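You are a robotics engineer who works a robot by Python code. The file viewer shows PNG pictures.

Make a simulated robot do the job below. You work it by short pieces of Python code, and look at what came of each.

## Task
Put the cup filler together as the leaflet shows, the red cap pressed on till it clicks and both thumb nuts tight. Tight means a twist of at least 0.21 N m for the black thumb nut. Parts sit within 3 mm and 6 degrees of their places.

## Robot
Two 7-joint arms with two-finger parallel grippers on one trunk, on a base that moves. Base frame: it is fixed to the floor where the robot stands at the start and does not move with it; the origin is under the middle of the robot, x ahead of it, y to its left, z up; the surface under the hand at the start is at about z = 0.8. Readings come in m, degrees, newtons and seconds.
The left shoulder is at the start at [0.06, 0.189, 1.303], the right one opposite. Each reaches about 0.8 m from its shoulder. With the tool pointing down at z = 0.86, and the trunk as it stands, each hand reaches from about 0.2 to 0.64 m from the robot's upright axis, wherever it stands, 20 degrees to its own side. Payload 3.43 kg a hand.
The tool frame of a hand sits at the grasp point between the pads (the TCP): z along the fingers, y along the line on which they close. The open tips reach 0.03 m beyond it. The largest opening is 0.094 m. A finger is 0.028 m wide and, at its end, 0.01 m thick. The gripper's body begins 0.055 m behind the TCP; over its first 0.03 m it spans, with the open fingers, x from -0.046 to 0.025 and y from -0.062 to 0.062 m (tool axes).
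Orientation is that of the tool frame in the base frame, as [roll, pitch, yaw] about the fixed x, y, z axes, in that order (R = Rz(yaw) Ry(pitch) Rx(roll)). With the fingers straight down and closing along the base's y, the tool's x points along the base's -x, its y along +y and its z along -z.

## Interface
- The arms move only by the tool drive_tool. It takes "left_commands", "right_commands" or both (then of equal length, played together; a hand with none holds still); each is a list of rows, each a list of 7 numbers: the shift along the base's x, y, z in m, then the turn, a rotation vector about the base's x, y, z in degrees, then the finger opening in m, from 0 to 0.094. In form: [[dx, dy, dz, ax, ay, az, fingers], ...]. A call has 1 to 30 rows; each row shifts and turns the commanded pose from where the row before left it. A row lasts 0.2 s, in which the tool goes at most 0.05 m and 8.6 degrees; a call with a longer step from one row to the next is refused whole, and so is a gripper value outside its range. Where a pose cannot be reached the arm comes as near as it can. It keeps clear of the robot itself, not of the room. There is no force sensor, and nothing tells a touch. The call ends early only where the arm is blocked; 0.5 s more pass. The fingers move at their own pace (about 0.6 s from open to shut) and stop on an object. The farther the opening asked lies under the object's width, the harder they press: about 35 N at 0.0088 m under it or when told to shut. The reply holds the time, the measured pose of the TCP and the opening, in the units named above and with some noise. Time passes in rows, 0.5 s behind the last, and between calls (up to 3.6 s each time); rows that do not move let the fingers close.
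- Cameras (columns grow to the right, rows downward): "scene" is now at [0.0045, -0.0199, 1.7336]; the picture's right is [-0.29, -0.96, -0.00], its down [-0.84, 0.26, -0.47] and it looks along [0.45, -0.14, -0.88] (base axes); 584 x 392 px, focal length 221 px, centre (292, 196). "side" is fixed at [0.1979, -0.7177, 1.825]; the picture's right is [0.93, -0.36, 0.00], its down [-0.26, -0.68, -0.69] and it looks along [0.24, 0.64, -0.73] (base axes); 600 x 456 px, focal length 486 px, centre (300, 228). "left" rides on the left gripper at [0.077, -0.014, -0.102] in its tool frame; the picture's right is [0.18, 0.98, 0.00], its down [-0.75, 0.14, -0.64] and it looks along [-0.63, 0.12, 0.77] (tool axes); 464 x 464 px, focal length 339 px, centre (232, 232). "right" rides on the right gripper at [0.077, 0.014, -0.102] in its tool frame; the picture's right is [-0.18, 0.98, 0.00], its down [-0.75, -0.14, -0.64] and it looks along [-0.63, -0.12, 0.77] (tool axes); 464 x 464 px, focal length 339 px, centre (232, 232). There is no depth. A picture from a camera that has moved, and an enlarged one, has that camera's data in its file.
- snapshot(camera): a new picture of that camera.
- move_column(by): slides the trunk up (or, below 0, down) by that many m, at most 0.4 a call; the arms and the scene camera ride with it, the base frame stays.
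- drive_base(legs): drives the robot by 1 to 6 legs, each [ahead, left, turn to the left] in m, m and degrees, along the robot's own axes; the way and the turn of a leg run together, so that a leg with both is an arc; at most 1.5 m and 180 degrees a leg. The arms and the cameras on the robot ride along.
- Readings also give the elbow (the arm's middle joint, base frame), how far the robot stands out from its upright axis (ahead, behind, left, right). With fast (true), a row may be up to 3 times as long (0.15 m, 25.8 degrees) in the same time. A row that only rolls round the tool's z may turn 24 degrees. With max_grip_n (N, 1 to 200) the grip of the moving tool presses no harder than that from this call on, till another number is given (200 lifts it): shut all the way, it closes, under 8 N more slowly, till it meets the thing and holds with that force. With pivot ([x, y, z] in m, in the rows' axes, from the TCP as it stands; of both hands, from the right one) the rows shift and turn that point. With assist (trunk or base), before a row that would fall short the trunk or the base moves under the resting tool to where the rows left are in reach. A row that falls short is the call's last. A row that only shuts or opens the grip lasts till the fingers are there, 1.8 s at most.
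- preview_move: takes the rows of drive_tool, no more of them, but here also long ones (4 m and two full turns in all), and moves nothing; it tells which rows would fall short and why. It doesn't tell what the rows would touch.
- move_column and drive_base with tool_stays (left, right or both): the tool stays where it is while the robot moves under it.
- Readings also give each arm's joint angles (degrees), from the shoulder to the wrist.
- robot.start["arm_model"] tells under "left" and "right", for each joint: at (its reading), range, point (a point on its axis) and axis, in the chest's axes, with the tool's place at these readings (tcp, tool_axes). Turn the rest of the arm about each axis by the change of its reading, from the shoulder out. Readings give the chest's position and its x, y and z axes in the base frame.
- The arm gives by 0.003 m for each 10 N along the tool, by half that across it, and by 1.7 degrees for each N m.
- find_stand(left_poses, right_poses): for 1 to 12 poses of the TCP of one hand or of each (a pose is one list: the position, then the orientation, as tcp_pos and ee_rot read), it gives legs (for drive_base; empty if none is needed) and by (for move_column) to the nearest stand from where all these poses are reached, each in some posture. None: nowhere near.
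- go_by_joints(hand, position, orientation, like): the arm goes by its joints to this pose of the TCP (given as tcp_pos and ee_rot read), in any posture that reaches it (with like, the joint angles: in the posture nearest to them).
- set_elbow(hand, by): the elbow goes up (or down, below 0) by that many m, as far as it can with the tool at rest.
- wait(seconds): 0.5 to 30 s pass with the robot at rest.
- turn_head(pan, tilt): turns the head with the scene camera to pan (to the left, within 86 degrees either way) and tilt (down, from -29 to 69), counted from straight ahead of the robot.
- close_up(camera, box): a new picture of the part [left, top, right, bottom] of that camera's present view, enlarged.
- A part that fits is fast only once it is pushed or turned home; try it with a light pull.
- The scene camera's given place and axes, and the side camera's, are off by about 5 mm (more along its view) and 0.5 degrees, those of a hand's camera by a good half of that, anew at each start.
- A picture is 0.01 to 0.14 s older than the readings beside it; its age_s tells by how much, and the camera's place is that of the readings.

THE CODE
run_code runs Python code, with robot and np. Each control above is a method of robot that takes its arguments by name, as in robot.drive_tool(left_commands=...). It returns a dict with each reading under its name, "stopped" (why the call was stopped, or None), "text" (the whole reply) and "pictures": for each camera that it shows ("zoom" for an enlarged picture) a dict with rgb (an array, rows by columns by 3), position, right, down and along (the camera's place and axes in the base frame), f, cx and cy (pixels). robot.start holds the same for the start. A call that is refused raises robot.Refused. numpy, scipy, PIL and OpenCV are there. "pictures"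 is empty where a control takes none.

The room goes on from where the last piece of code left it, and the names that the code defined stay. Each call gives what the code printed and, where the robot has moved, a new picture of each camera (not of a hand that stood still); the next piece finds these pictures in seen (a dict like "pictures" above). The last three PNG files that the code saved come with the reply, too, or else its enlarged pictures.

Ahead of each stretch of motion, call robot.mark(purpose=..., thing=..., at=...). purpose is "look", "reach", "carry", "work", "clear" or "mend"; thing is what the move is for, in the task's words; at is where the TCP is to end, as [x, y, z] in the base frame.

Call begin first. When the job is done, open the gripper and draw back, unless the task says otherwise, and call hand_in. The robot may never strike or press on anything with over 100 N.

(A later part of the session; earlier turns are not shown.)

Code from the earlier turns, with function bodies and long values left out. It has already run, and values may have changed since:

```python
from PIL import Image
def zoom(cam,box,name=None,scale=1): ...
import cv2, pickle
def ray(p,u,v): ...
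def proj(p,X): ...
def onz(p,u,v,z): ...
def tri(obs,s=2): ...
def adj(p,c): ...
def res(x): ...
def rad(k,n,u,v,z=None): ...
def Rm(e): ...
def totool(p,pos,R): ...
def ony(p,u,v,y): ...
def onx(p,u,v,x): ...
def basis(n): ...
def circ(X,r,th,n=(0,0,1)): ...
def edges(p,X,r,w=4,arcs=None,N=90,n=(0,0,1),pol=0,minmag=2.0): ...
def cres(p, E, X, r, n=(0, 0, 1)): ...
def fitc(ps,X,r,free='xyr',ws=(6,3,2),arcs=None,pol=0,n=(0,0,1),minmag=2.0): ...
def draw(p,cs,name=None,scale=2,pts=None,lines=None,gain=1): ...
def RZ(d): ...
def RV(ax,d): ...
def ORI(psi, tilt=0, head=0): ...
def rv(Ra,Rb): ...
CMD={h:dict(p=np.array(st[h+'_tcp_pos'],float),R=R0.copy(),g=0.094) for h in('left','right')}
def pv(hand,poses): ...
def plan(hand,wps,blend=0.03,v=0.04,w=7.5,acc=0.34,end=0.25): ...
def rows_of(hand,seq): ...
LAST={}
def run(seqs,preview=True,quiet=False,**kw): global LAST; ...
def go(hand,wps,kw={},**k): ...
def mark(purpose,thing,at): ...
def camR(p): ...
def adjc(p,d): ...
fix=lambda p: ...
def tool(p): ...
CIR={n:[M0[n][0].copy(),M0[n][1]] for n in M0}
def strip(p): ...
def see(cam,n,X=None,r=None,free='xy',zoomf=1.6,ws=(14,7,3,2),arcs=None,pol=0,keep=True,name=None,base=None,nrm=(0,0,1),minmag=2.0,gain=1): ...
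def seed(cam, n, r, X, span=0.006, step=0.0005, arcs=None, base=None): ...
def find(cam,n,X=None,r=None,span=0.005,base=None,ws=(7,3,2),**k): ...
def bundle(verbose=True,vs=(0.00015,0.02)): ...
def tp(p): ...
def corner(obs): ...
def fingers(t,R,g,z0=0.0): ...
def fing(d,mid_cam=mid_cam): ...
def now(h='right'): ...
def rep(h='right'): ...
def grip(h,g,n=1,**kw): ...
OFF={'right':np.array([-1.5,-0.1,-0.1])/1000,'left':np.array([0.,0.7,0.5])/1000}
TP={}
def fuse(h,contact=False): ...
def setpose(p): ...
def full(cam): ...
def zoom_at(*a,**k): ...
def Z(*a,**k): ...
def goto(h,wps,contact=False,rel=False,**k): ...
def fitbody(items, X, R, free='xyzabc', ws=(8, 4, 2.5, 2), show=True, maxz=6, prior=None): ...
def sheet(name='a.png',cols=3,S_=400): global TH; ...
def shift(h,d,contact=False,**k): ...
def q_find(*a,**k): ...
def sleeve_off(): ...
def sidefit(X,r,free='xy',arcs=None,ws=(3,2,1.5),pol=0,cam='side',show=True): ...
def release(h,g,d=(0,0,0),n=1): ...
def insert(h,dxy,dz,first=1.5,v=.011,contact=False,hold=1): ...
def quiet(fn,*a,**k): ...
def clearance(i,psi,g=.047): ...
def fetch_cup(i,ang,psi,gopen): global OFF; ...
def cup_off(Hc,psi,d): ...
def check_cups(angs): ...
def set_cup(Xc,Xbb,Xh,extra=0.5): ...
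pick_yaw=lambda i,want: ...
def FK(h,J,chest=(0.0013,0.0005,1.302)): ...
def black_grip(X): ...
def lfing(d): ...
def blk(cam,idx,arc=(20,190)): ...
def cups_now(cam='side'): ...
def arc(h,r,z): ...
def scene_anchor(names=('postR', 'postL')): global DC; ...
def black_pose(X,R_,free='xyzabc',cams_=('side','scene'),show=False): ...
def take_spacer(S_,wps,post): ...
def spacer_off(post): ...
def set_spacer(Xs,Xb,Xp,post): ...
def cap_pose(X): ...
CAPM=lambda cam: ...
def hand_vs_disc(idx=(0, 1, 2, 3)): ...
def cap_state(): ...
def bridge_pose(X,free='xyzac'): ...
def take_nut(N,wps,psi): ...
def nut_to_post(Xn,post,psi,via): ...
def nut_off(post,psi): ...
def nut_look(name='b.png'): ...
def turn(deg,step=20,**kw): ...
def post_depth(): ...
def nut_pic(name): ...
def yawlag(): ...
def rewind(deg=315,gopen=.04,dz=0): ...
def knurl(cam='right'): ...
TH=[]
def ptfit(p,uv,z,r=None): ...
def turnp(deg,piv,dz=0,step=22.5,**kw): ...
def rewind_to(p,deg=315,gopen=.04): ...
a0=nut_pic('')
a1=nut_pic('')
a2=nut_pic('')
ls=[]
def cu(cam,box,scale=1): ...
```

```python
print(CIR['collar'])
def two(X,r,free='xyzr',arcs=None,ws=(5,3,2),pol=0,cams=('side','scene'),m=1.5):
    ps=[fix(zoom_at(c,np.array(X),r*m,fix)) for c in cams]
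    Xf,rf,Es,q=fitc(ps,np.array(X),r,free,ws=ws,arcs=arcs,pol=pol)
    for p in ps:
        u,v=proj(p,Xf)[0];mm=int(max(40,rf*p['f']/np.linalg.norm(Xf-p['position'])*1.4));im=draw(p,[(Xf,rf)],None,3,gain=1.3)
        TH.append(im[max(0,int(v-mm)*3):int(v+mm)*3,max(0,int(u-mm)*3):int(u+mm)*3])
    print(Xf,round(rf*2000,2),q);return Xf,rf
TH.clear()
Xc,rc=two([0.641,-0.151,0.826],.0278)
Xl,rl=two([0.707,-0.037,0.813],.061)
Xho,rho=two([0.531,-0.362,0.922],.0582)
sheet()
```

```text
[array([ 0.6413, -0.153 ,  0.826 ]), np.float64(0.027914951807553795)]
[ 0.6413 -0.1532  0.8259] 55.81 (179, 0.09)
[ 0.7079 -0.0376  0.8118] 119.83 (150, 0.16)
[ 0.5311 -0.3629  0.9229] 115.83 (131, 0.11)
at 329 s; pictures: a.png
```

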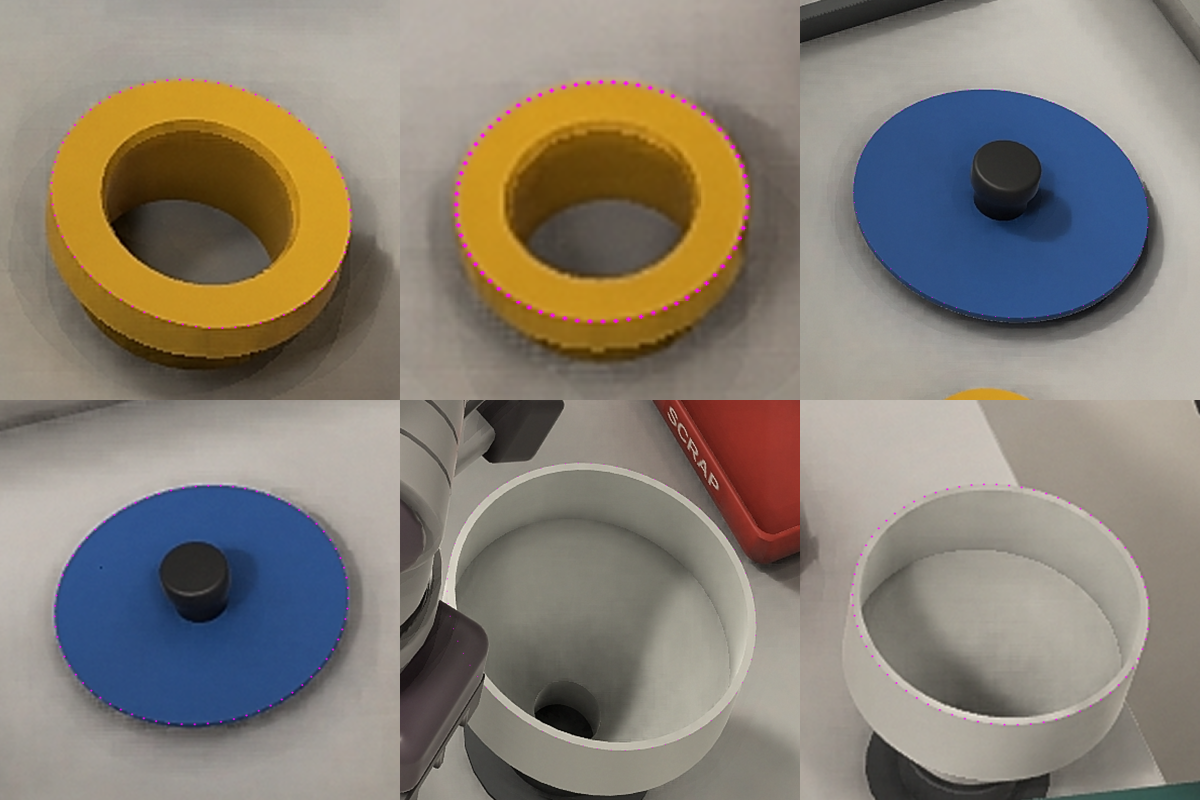

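```python
tau=18
def collar_tcp(Xc,R,tau=tau,xt=.006,low=.0005):
    # TCP so that the lower finger corner is 'low' above the flange's underside and the contact line is xt off the finger's middle
    zt,xtv=R[:,2],R[:,0];hd=np.r_[zt[:2],0];hd/=np.linalg.norm(hd)
    zc=Xc[2]-.010+low                     # corner height
    tipz=zc+.014*np.sin(np.radians(tau))
    ez=tipz-xt*np.sin(np.radians(tau))    # height of the tip's edge at the contact
    C=np.r_[Xc[:2],ez]
    return C-xt*xtv-.030*zt
Rc=ORI(3,tau,3);Tc=collar_tcp(Xc,Rc);print(Tc)
Rd=ORI(-21,tau,-21);Xd=np.array([0.379,-0.3125,0.995]);Td=collar_tcp(Xd,Rd);print(Td)
c=CMD['right']
print(pv('right',[(c['p']+[0,0,.04],c['R']),(np.array([.47,-.28,1.07]),ORI(-60,8,-10)),(np.array([.57,-.165,.96]),Rc),(Tc-.035*Rc[:,2],Rc),(Tc,Rc),(Tc+[0,0,.025],Rc),(np.array([.55,-.19,1.0]),Rc),(Td+[0,0,.045],Rd),(Td,Rd)]))
```

```text
[ 0.6377 -0.1533  0.8493]
[ 0.3757 -0.3112  1.0184]
every row is in reach
at 329 s; pictures: scene, side
```

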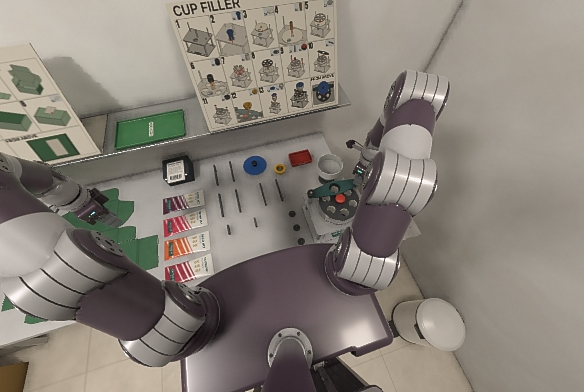

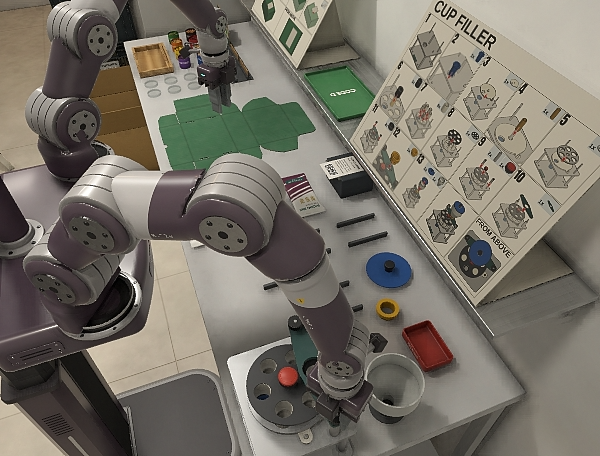

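```python
mark('clear','right thumb nut',[0.3785,-0.4125,1.06])
c=CMD['right']
release('right',.042)
mark('reach','yellow collar',Tc)
t0=CMD['right']['p']+OFF['right']
goto('right',[(t0+[0,0,.045],None,.044),(np.array([.47,-.28,1.07]),ORI(-65,8,-10),.06),(np.array([.57,-.165,.97]),Rc,.076),(Tc-.04*Rc[:,2],Rc,.076)],blend=[.02,.06,.05],w=8.3,v=.045)
TH.clear()
Xh,rh=find('right','t',Xc,rc,free='xyz',span=.005,keep=False)
sheet()
```

```text
right t 335.8 cmd [ 0.6272 -0.1551  0.8882] read-cmd mm [-1.8 -0.3 -1.3] rot [ 0.2  -0.09  0.16] open 0.0753 J [-3.5, 80.5, 13.5, 49.8, 0.0, 18.0, 0.5]
right meas-cmd [-2.13  0.22 -1.48] (pic [-2.5  0.7 -1.7] ) rot [ 0.17 -0.12  0.02] est [ 0.6252 -0.1544  0.887 ]
t right [ 0.6409 -0.1531  0.8263] d 55.81 off [-0.22 -0.19  0.37] (89, 0.12) 90
    from expected [-0.42  0.01  0.37]
at 336 s; pictures: scene, right, side, a.png
```

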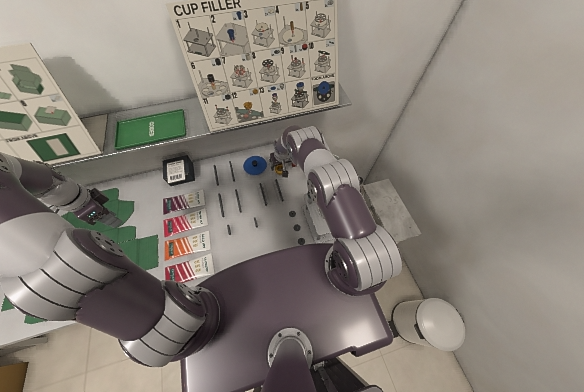

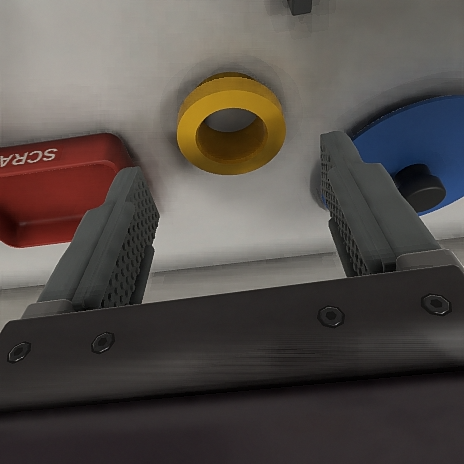

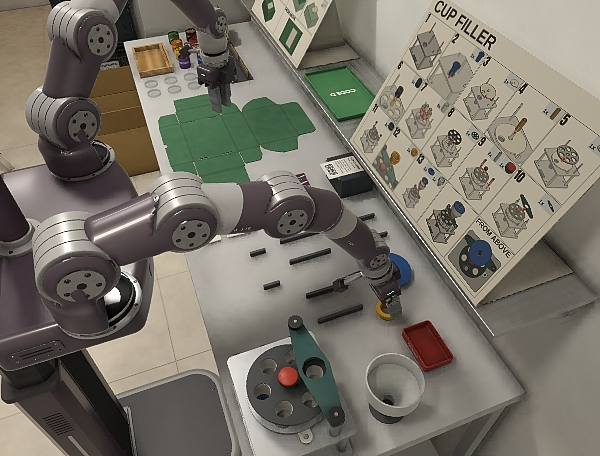

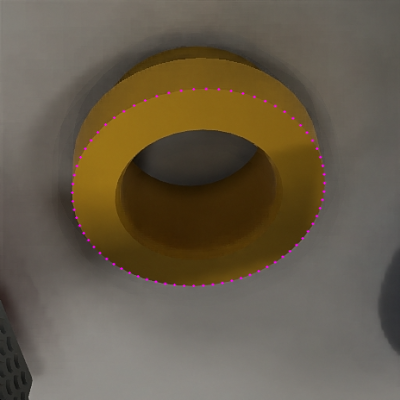

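```python
TH.clear()
p=fix(zoom_at('right',Xh,.04,fix))
for z0,r0,fr in [(0.816,rc,'z'),(0.8005,.0225,'r')]:
    X_,r_,_,q=fitc([p],np.r_[Xh[:2],z0],r0,fr,ws=(8,4,2),arcs=[(150,210)]);print(X_,r_*2000,q)
draw(p,[(np.r_[Xh[:2],.8163],rc),(np.r_[Xh[:2],.8003],.0225)],'b.png',gain=2)
Xb,rb=two([0.379,-0.3125,0.985],.0229,ws=(4,2,1.5))
Xb1,_=sidefit(np.array([0.379,-0.3125,0.985]),.0229)
two(Xho,rho);two(Xho,rho-.003,ws=(3,2))
sheet()
Image.fromarray(cu('side',[280,310,440,440],2)).save('c.png')
```

```text
[ 0.6409 -0.1531  0.8163] 55.81426298082636 (15, 0.13)
[ 0.6409 -0.1531  0.8005] 45.4766280812685 (0, 9)
[ 0.3786 -0.3128  0.986 ] 45.59 (91, 0.25)
side [ 0.3787 -0.3124  0.985 ] 45.8 (78, 0.27)
[ 0.531  -0.3629  0.9231] 115.8 (104, 0.08)
[ 0.5311 -0.3629  0.9231] 109.75 (95, 0.1)
at 336 s; pictures: b.png, a.png, c.png
```

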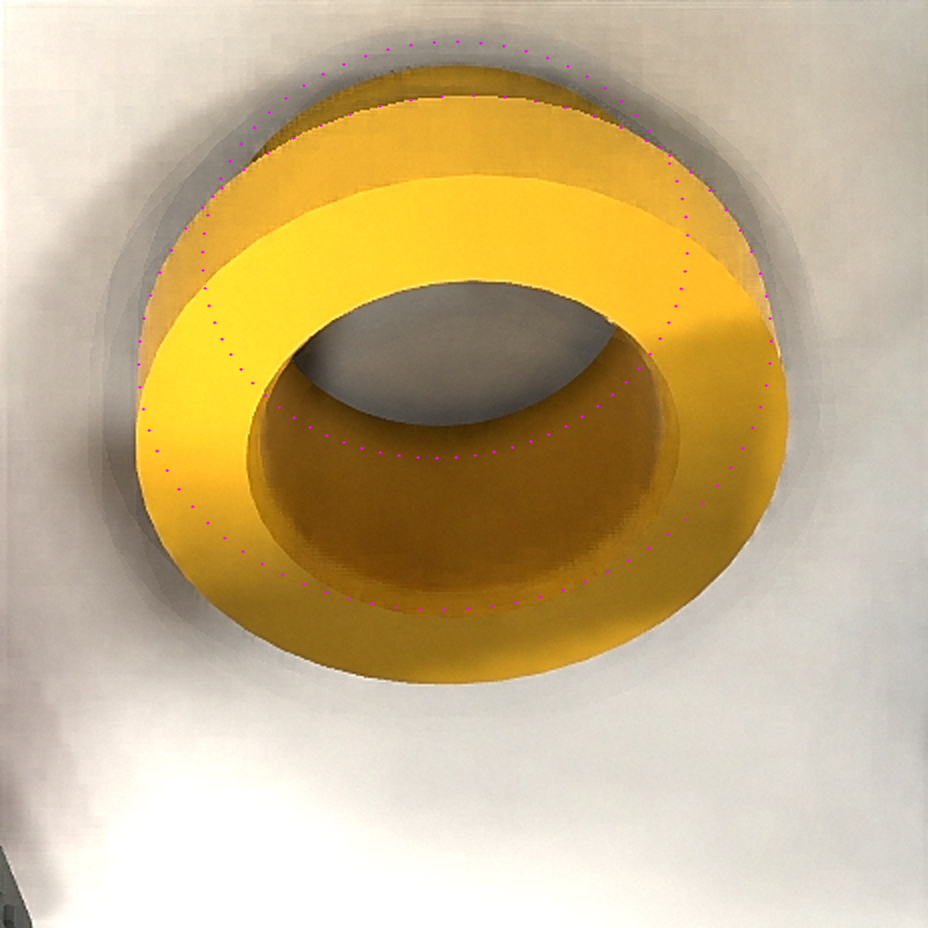

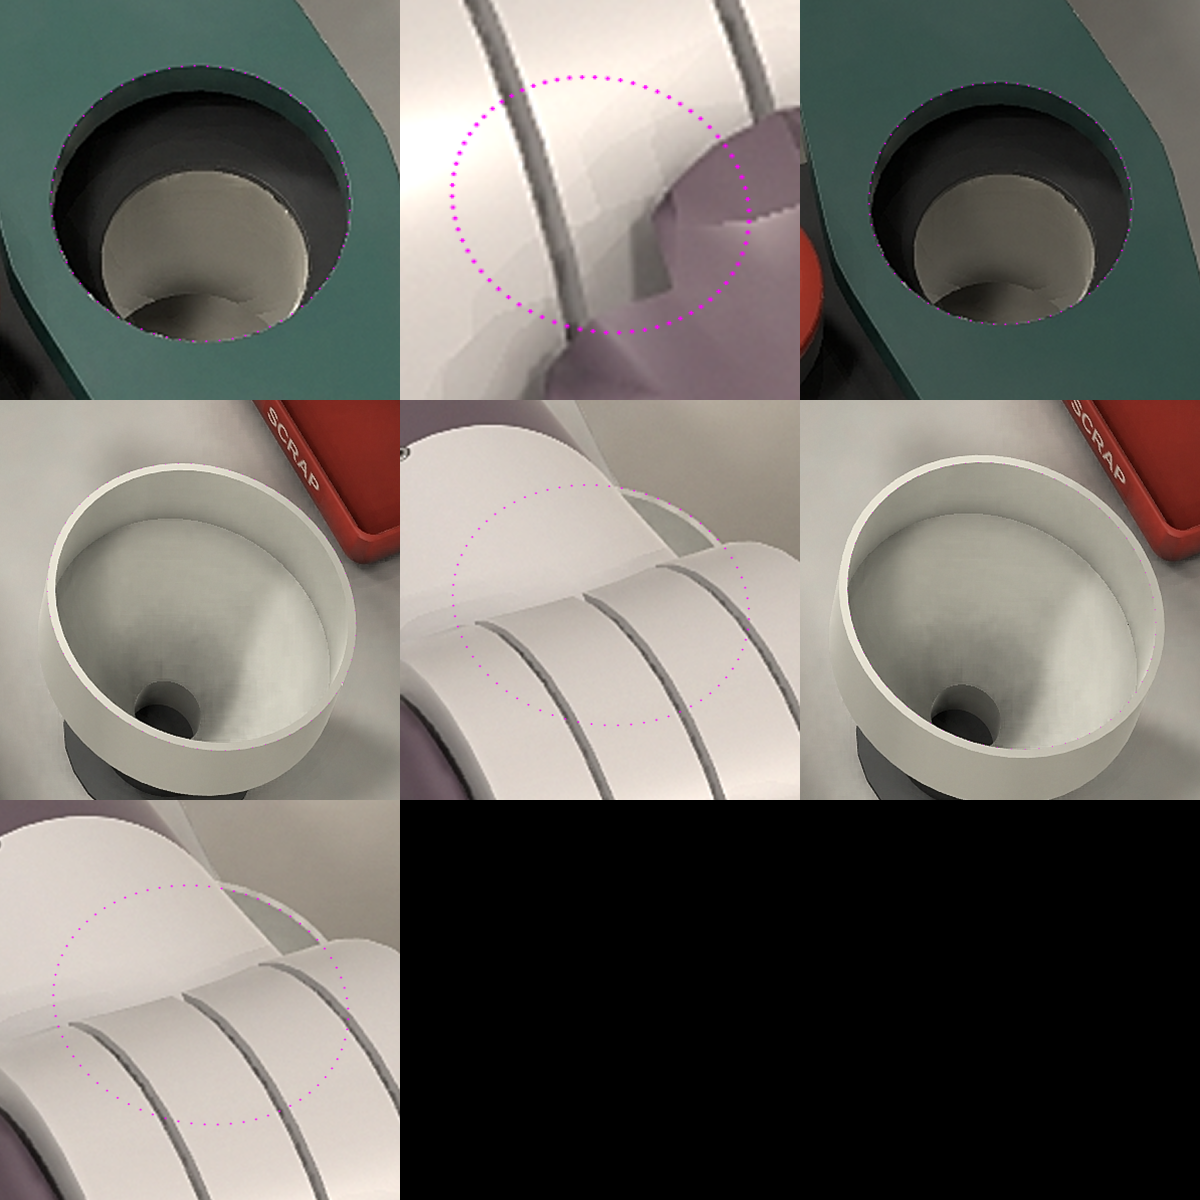

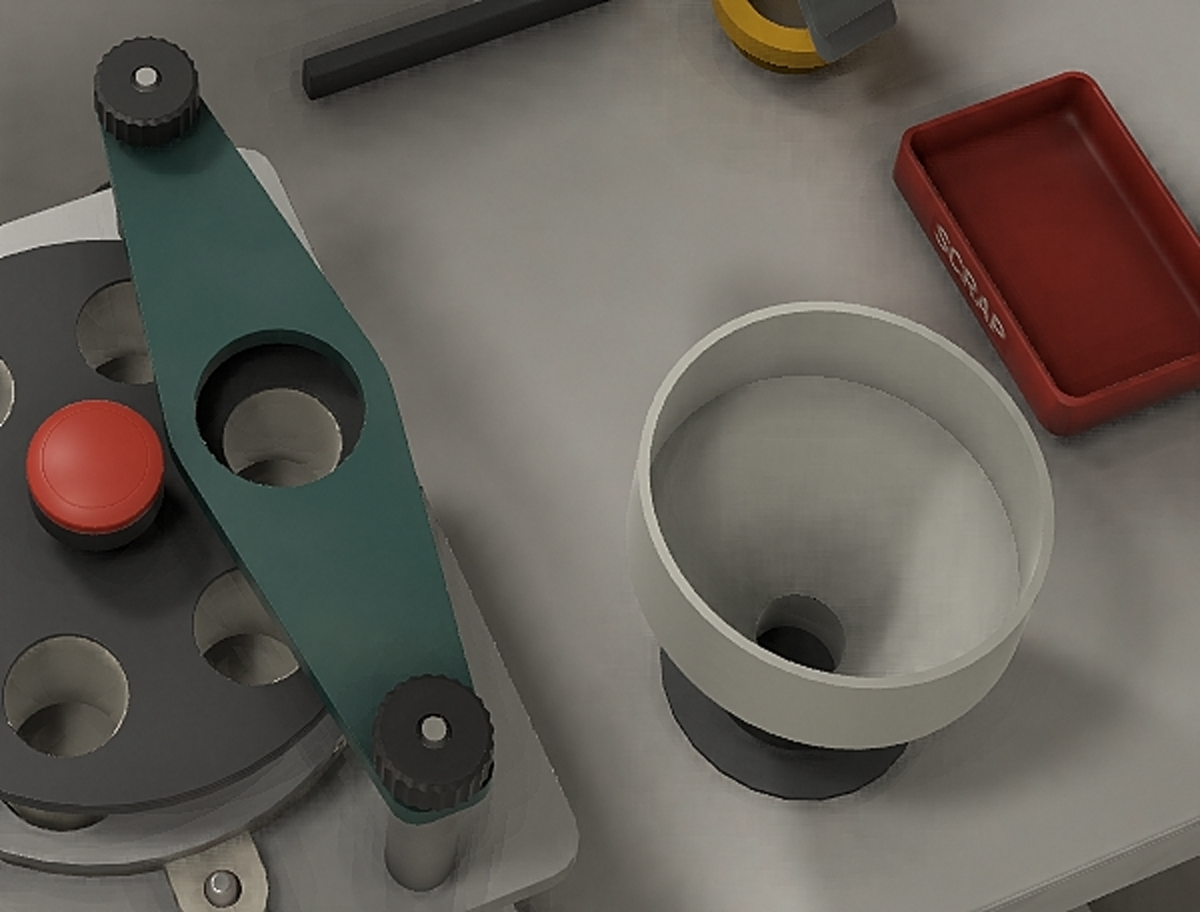

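```python
Tc=collar_tcp(Xh,Rc,low=0.0);print(Tc)
mark('reach','yellow collar',Tc)
goto('right',[(Tc,Rc,.07)],rel=True,v=.025)
grip('right',0.0,max_grip_n=30)
t,R=fuse('right',True)
TH.clear()
Xg,rg=find('right','t',Xh,rc,free='xyz',span=.003,keep=False,arcs=[(130,236),(-40,40)])
Xg2,rg2=find('right','t',Xg,.018,free='xyr',span=.002,keep=False)
print('collar in tool',R.T@(Xg-t)*1000)
sheet()
```

```text
[ 0.6373 -0.1533  0.8491]
right t 337.2 cmd [ 0.6392 -0.1541  0.8503] read-cmd mm [-0.9  1.3 -3.3] rot [-0.11  0.29  0.07] open 0.0701 J [-3.7, 94.4, 6.8, 36.9, -0.6, 24.0, 1.2]
right meas-cmd [-1.2   1.43 -2.71] (pic [-1.4  1.6 -2.2] ) rot [-0.1   0.23  0.01] est [ 0.6377 -0.1529  0.8485]
right t 338.4 cmd [ 0.6392 -0.1541  0.8503] read-cmd mm [-0.4  2.1 -2. ] rot [-0.01  0.1  -0.  ] open 0.055 J [-3.7, 94.4, 6.8, 36.9, -0.5, 23.9, 1.1]
right meas-cmd [-1.09  2.28 -1.27] (pic [-1.7  2.5 -0.6] ) rot [-0.02  0.05  0.02] est [ 0.6382 -0.1518  0.849 ]
t right [ 0.6415 -0.1515  0.8269] d 55.81 off [-0.75  0.24  0.67] (44, 0.21) 44
    from expected [0.65 1.64 0.67]
t right [ 0.6415 -0.1514  0.8269] d 37.26 off [0.81 0.06 0.  ] (69, 0.29) 72
    from expected [0.01 0.06 0.  ]
collar in tool [ 3.6042  0.1098 22.0225]
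at 338 s; pictures: scene, right, side, a.png
```

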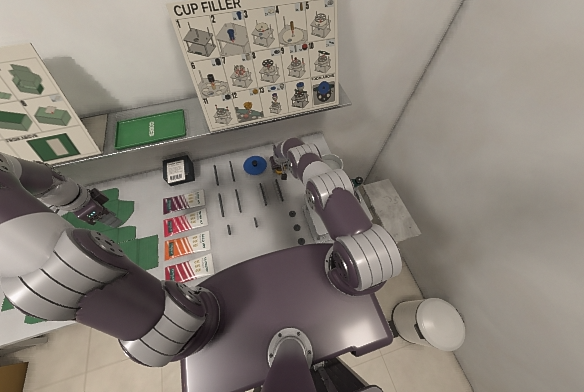

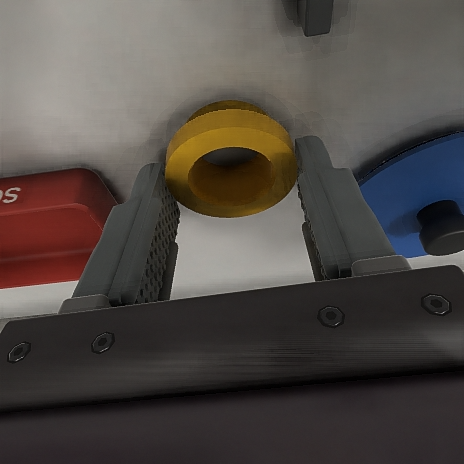

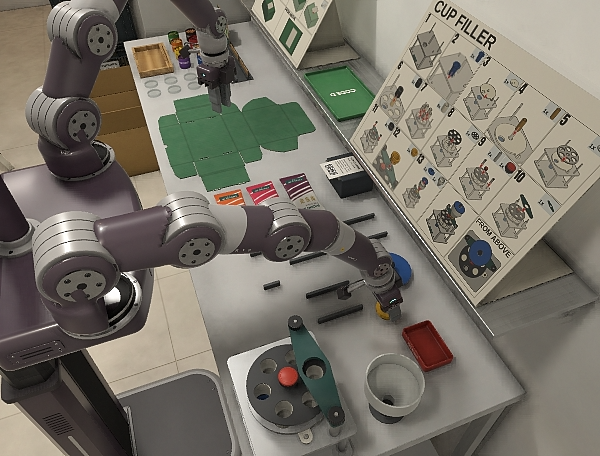

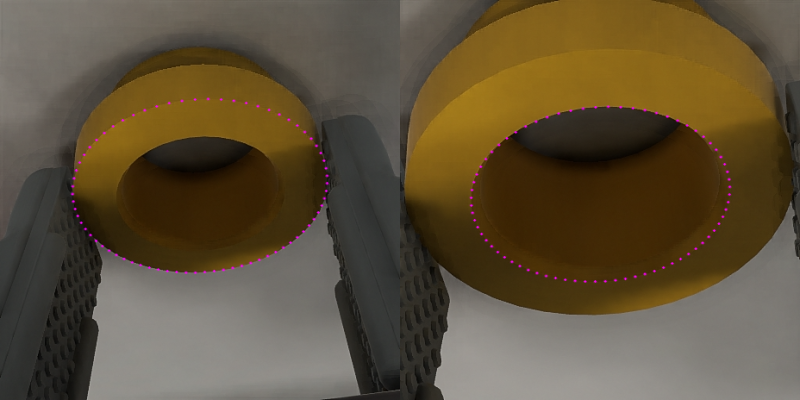

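```python
cin=R.T@(Xg-t)
Bh=np.array([0.3787,-0.3124,0.985])
Td=Bh+[0,0,.010+.016+.012]-Rd@cin
mark('carry','yellow collar into the bridge',Bh+[0,0,.010]-Rd@cin)
goto('right',[(Tc-.04*Rc[:,2],Rc),(np.array([.56,-.175,.98]),ORI(-2,tau,-2)),(np.array([.45,-.27,1.075]),ORI(-15,tau,-15)),(Td+[0,0,.015],Rd),(Td,Rd)],blend=[.02,.05,.04,.012],v=.042)
t,R=TP['right']
TH.clear()
Xg,rg=find('right','t',t+R@cin,rc,free='xyz',span=.003,keep=False,arcs=[(130-21,236-21),(-40-21,40-21)])
print('collar in tool',R.T@(Xg-t)*1000)
Xb,rb=find('right','t',Bh,.0229,free='xy',span=.004,keep=False,arcs=[(159-60,159+60)])
print('collar - hole',(Xg-Xb)*1000)
sheet()
```

```text
right t 341.4 cmd [ 0.3772 -0.3123  1.0466] read-cmd mm [-3.2  1.  -1.5] rot [-0.14  0.16  0.14] open 0.055 J [21.5, -1.5, 69.0, 94.6, -24.0, -0.2, 23.4]
right meas-cmd [-3.34  1.48 -1.22] (pic [-3.5  1.9 -0.9] ) rot [-0.22  0.07  0.08] est [ 0.3748 -0.3111  1.0452]
t right [ 0.3778 -0.3122  1.0231] d 55.81 off [ 0.11 -0.11 -0.02] (46, 0.16) 46
    from expected [-0.09  0.09 -0.02]
collar in tool [ 3.7231  0.1579 22.0045]
t right [ 0.3792 -0.3115  0.985 ] d 45.8 off [0.07 0.11 0.  ] (19, 0.58) 28
    from expected [0.47 0.91 0.  ]
collar - hole [-1.317  -0.6684 38.1298]
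at 341 s; pictures: scene, right, side, a.png
```

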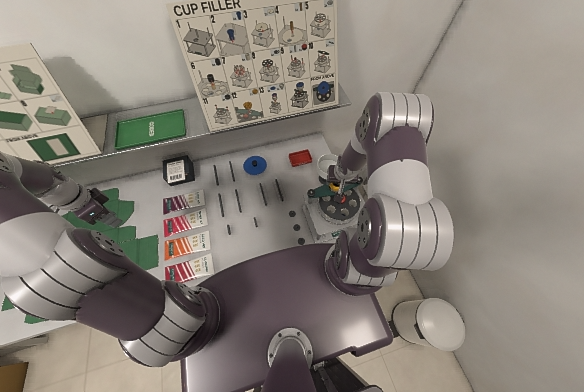

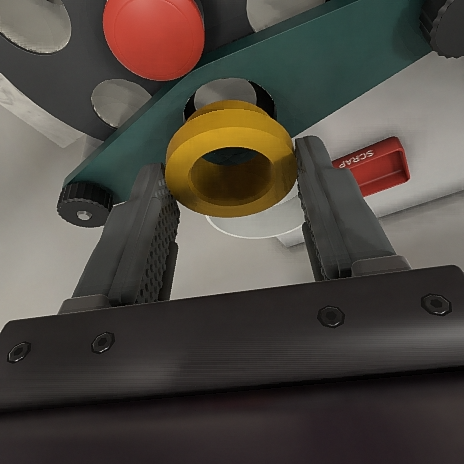

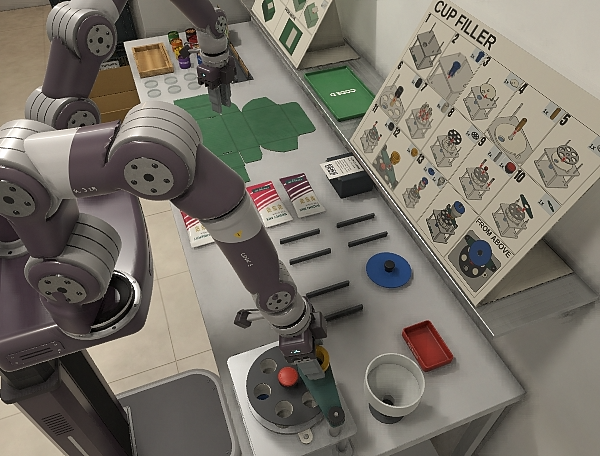

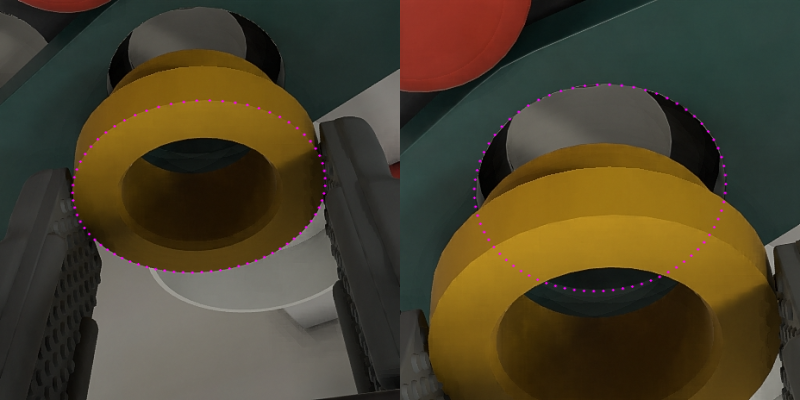

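```python
TH.clear()
p=fix(zoom_at('right',Bh,.03,fix))
for fr in ('xy','xyz'):
    X_,r_,Es,q=fitc([p],Xb,.0229,fr,ws=(6,4,2),arcs=[(159-95,159+95)],minmag=1);print(X_,q)
draw(p,[(X_,.0229)],'b.png',gain=2.5)
ps=[fix(zoom_at(c,Xg-[0,0,.015],.045,fix)) for c in ('side','scene')]
ims=[draw(q_,[(Xg,rc),(Xg-[0,0,.01],rc),(Xg,.0186),(Bh,.0229)],None,2,gain=1.6) for q_ in ps]
Image.fromarray(ims[0]).save('a.png');Image.fromarray(ims[1]).save('c.png')
```

```text
[ 0.3791 -0.3116  0.985 ] (21, 0.46)
[ 0.3805 -0.3121  0.9827] (33, 0.44)
at 341 s; pictures: b.png, a.png, c.png
```

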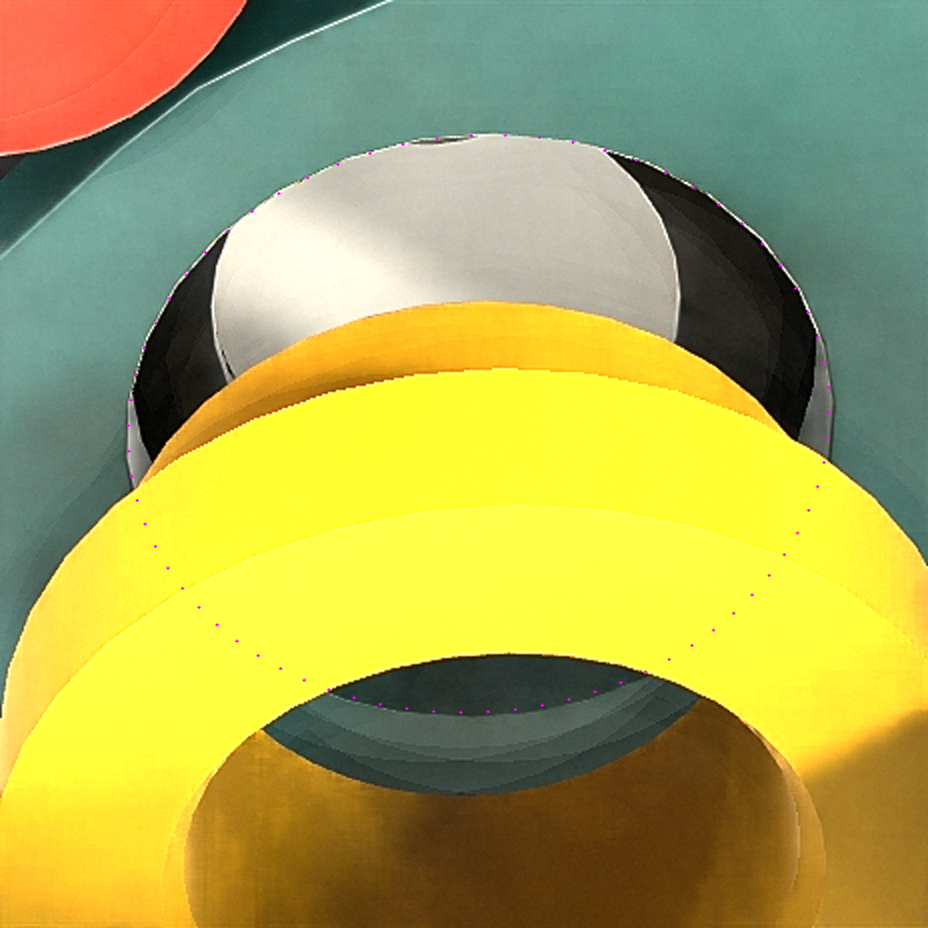

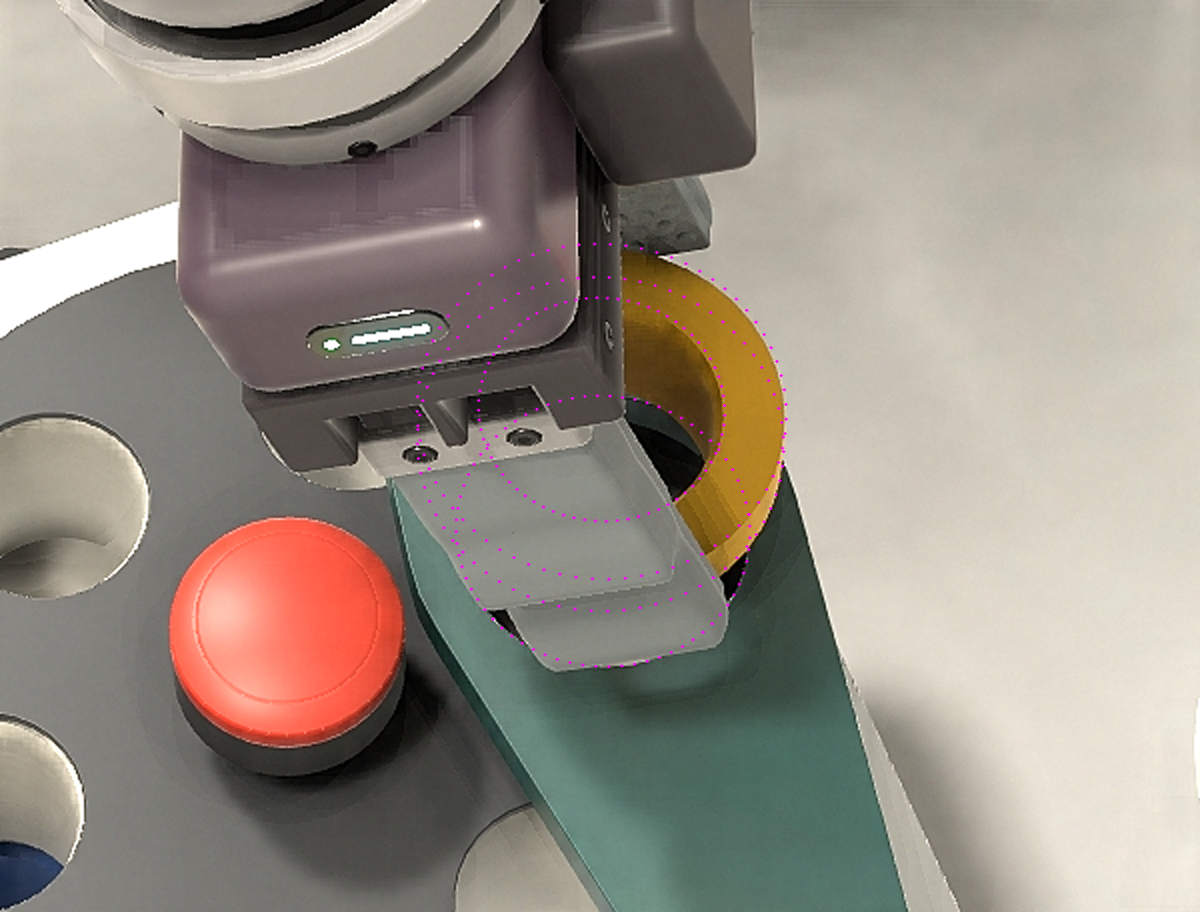

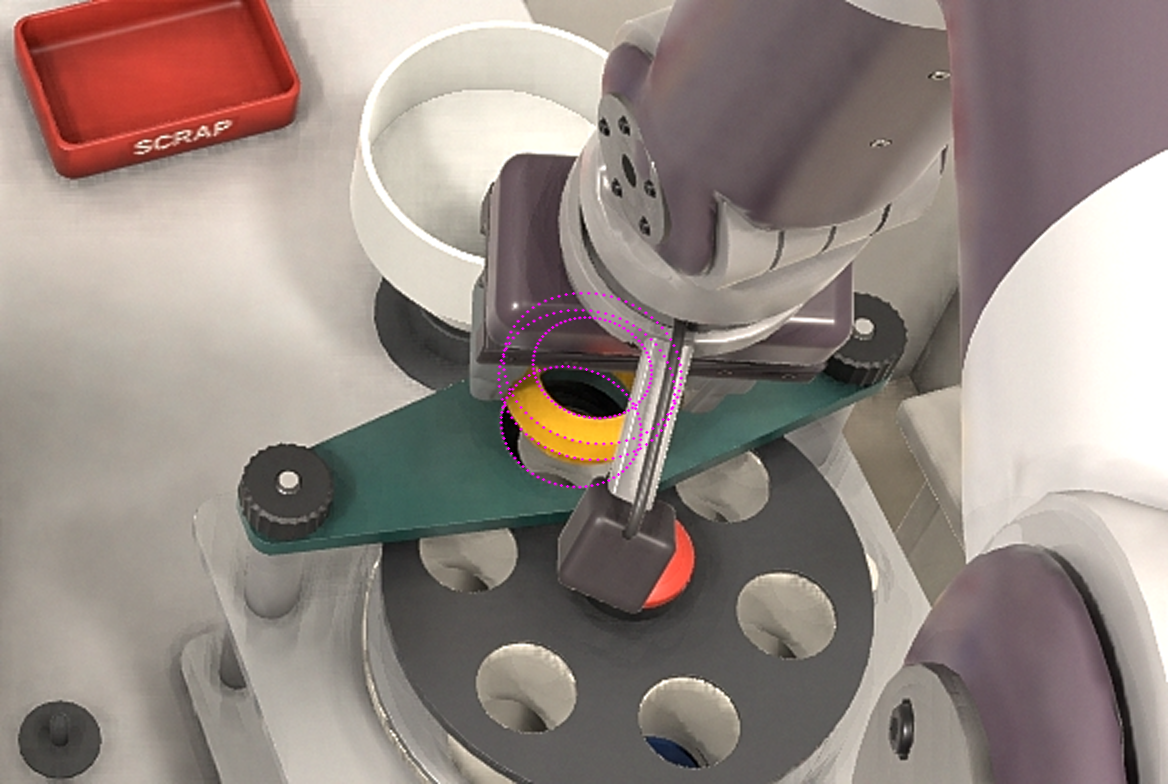

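```python
insert('right',[1.6,0.55],28.0,first=3,v=.016,contact=True)
t,R=TP['right']
TH.clear()
Xg,rg=find('right','t',t+R@cin,rc,free='xyz',span=.003,keep=False,arcs=[(130-21,236-21),(-40-21,40-21)])
print('collar in tool',R.T@(Xg-t)*1000)
sheet()
q_=fix(zoom_at('side',Xg,.045,fix));draw(q_,[(Bh+[0,0,.01],rc),(Bh,rc)],'b.png',2,gain=1.6)
```

```text
right t 342.7 cmd [ 0.3788 -0.3118  1.0186] read-cmd mm [-2.3  0.8 -0.7] rot [-0.2   0.29  0.11] open 0.055 J [20.9, -2.1, 79.9, 83.7, -23.7, 0.7, 23.7]
right meas-cmd [-1.97  1.38 -1.03] (pic [-1.6  2.  -1.4] ) rot [-0.2   0.28  0.06] est [ 0.3768 -0.3104  1.0176]
t right [ 0.3801 -0.3116  0.9952] d 55.81 off [ 0.35 -0.26 -0.31] (46, 0.12) 46
    from expected [ 0.15 -0.06 -0.31]
collar in tool [ 3.5435  0.1114 22.3641]
at 343 s; pictures: scene, right, side, a.png, b.png
```

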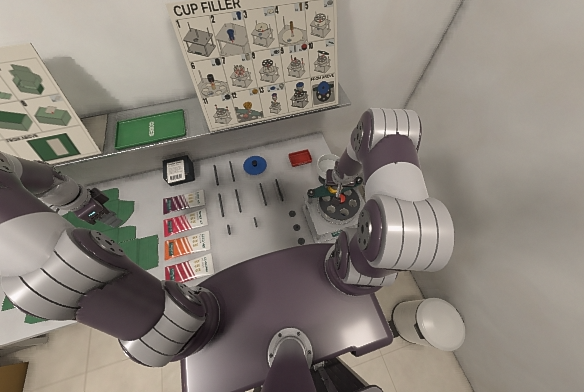

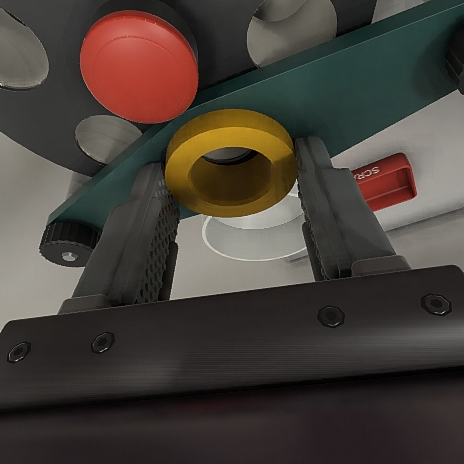

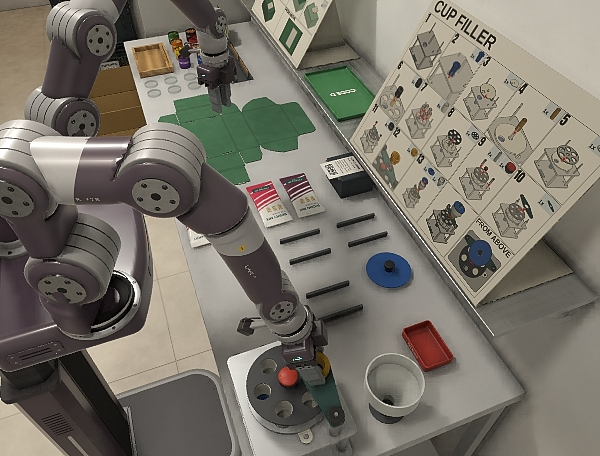

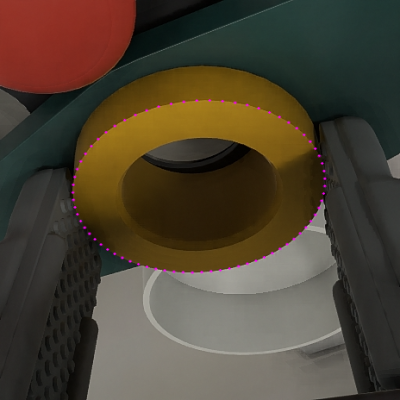

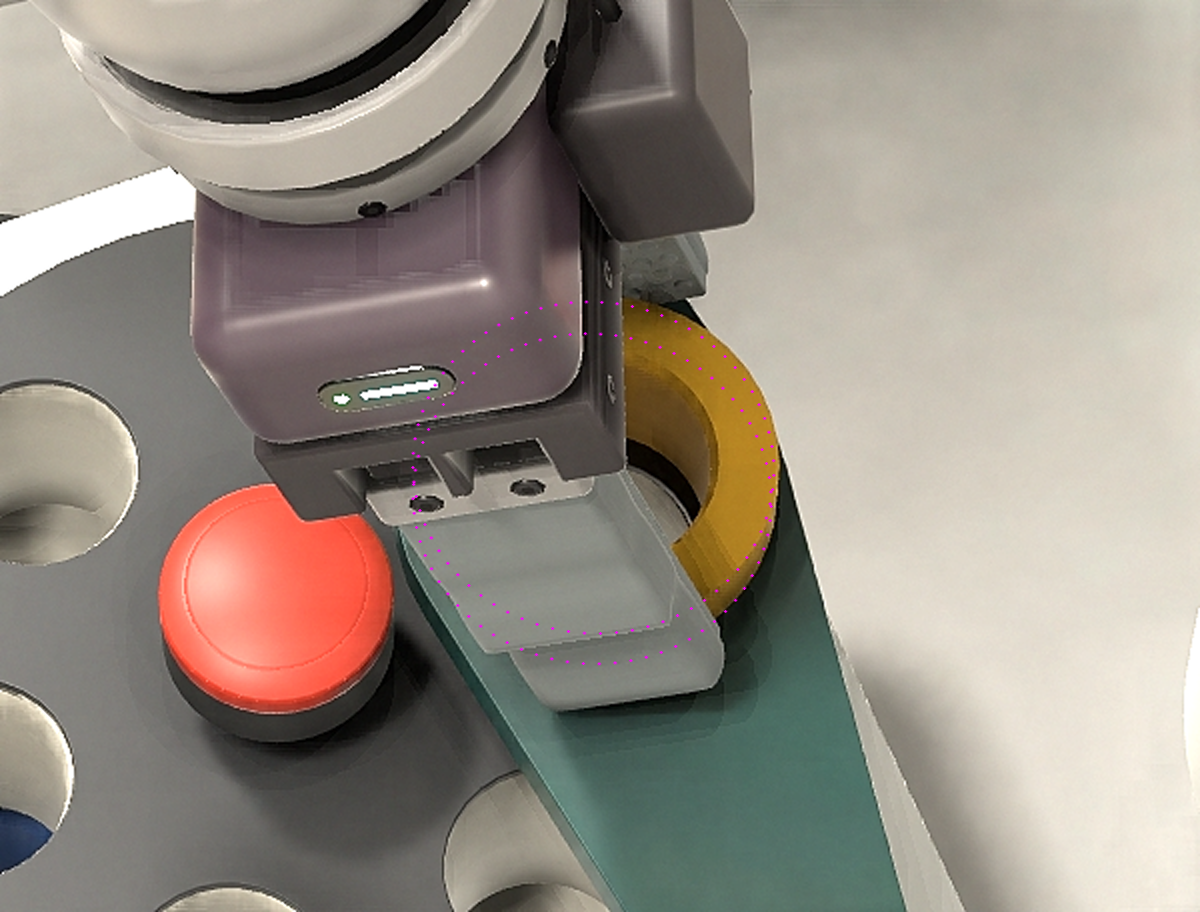

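```python
Xho=np.array([0.5311,-0.3629,0.9231])
q_=fix(zoom_at('side',Xho-[0,0,.05],.09,fix))
X1,r1,_,q=fitc([q_],Xho-[0,0,.035],.0549,'z',ws=(10,5,2),arcs=[(0,120)],minmag=1);print('cone start',X1,q)
best=None
for z in np.arange(.81,.85,.003):
    X2,r2,_,q=fitc([q_],np.r_[Xho[:2],z],.0135,'zr',ws=(5,3,2),arcs=[(-20,140)],minmag=1)
    print(np.round(X2[2],4),round(r2*2000,1),q,end=' | ')
draw(q_,[(X1,.0549),(np.r_[Xho[:2],.829],.0135),(np.r_[Xho[:2],.804],.0135),(np.r_[Xho[:2],.804],.042)],'b.png',gain=1.6)
Rh=ORI(-15);Th=Xho+Rh[:,1]*.0555+[0,0,.007];print(Th)
Rh2=ORI(-15);Th2=np.r_[Bh[:2],1.097]+Rh2[:,1]*.0555
c=CMD['right']
print(pv('right',[(c['p']+[0,0,.03],c['R']),(np.array([.48,-.31,1.05]),ORI(-17,6,-17)),(Th+[0,0,.04],Rh),(Th,Rh),(Th+[0,0,.05],Rh),(np.array([.52,-.30,1.12]),Rh),(Th2+[0,0,.05],Rh2),(Th2,Rh2)]))
print({k:v['range'] for k,v in enumerate(robot.start['arm_model']['right']['joints'])} if 'joints' in robot.start['arm_model']['right'] else robot.start['arm_model']['right'])
```

```text
cone start [ 0.5311 -0.3629  0.884 ] (29, 0.16)
0.8116 23.8 (17, 0.63) | 0.8039 31.1 (16, 0.59) | 0.8265 25.6 (35, 0.24) | 0.8267 25.4 (38, 0.25) | 0.8267 25.4 (37, 0.26) | 0.8267 25.4 (39, 0.26) | 0.8267 25.4 (39, 0.25) | 0.8267 25.4 (39, 0.26) | 0.8442 23.7 (8, 0.71) | 0.8403 27.3 (8, 0.77) | 0.8402 27.4 (6, 0.76) | 0.8209 45.7 (10, 0.52) | 0.8472 24.3 (8, 0.38) | 0.8187 53.3 (8, 0.29) | [ 0.5455 -0.3093  0.9301]
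every row is in reach
{'at': [9.29, -2.77, 14.85, 120.07, 0.05, 47.83, -9.35], 'range': [[-129.0, 129.0], [-18.0, 155.0], [-26.0, 95.0], [2.0, 147.0], [-164.0, 164.0], [-115.0, 55.0], [-172.0, 172.0]], 'point': [[0.059, -0.1884, -0.0995], [0.059, -0.1883, 0.0005], [0.0513, -0.187, 0.1591], [0.1174, -0.1978, 0.3071], [0.2037, -0.2119, 0.2748], [0.3384, -0.234, 0.1515], [0.3385, -0.234, 0.0815]], 'axis': [[0.0008, -0.0004, -1.0], [0.1614, 0.9869, -0.0003], [0.1614, 0.9869, -0.0003], [0.1614, 0.9869, -0.0003], [0.7321, -0.1199, -0.6706], [0.162, 0.9868, 0.0004], [0.001, 0.0002, -1.0]], 'slides': [False, False, False, False, False, False, False], 'tcp': [0.3386, -0.2339, -0.0535], 'tool_axes': [[-1.0, -0.0005, -0.001], [-0.0005, 1.0, 0.0002], [0.001, 0.0002, -1.0]]}
at 343 s; pictures: scene, side, b.png
```

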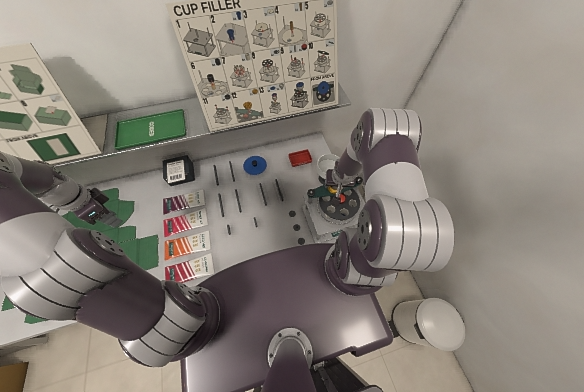

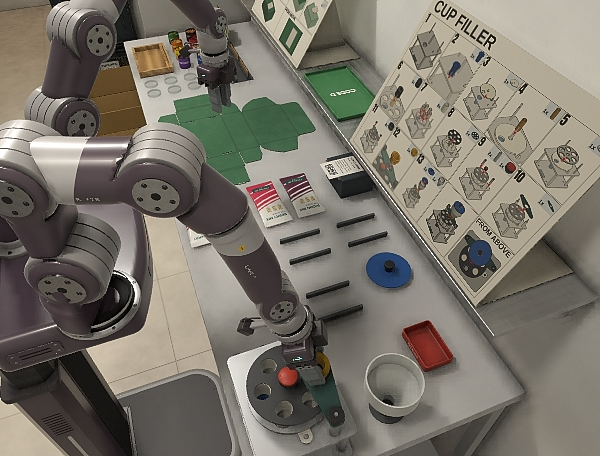

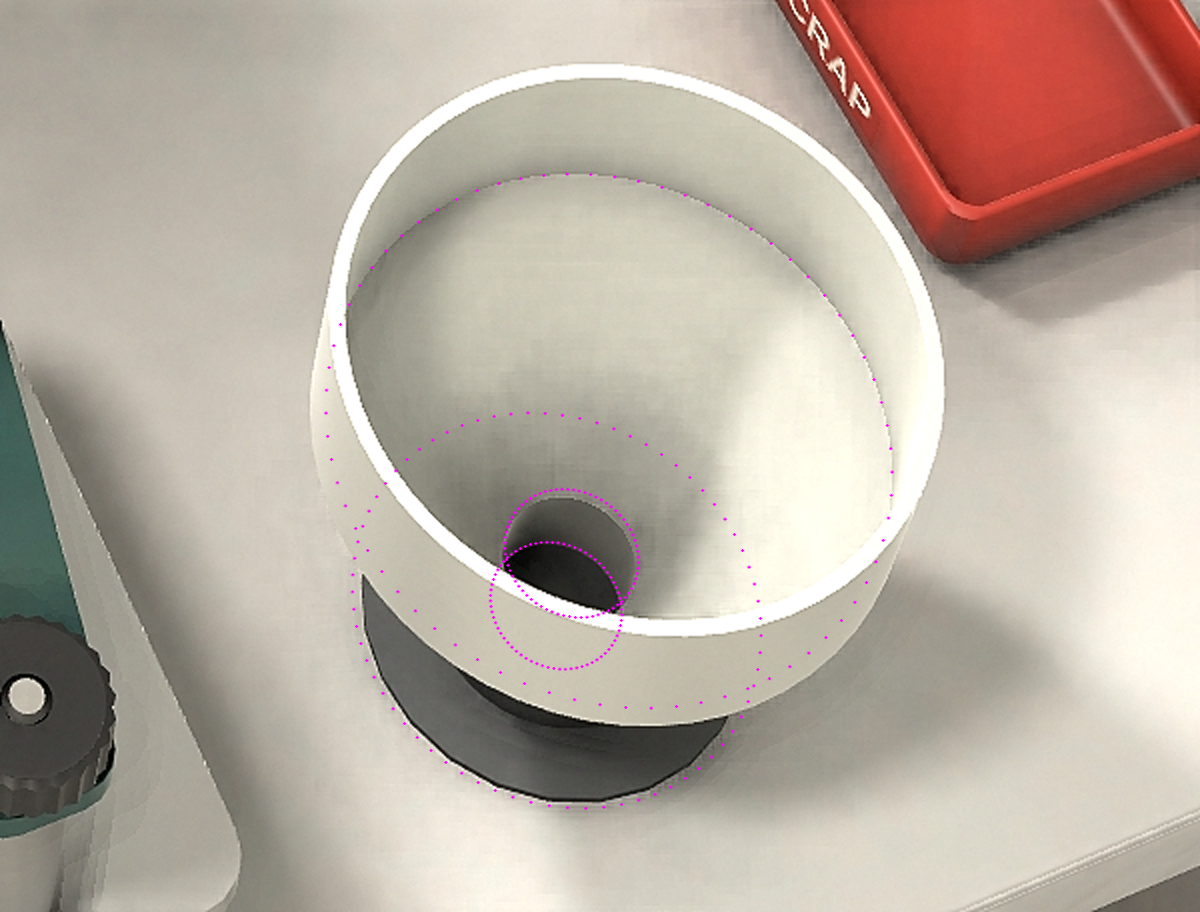

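```python
Rh=ORI(0);Th=Xho+Rh[:,1]*.0555+[0,0,.007]
mark('clear','yellow collar',TP['right'][0]+[0,0,.03])
release('right',.068)
mark('reach','hopper',Th)
t0=CMD['right']['p']+OFF['right']
goto('right',[(t0+[0,0,.032],None,.068),(np.array([.48,-.309,1.04]),ORI(-6,5,-10),.04),(Th+[0,0,.06],Rh,.028),(Th+[0,0,.036],Rh,.028)],blend=[.015,.04,.02],v=.04)
TH.clear()
Xhh,_=find('right','t',Xho,.0579,free='xyz',span=.003,keep=False)
Xcs,rcs=sidefit(Bh+[0,0,.01],rc,'xy');sidefit(Xcs,.0186,'xyr');
sheet()
```

```text
right t 346.9 cmd [ 0.5333 -0.3086  0.9676] read-cmd mm [-1.4  0.1 -1.5] rot [-0.3  0.2  0. ] open 0.0285 J [14.2, 74.9, -11.5, 84.2, -0.4, 32.5, -13.8]
right meas-cmd [-1.17 -0.03 -1.47] (pic [-1.  -0.1 -1.5] ) rot [-0.29  0.14 -0.04] est [ 0.5316 -0.3079  0.9661]
t right [ 0.5311 -0.3621  0.9233] d 115.8 off [0.17 0.18 0.23] (63, 0.1) 64
    from expected [-0.03  0.78  0.23]
side [ 0.3797 -0.3118  0.995 ] 55.81 (90, 0.14)
side [ 0.3797 -0.3118  0.995 ] 37.17 (83, 0.1)
at 347 s; pictures: scene, right, side, a.png
```

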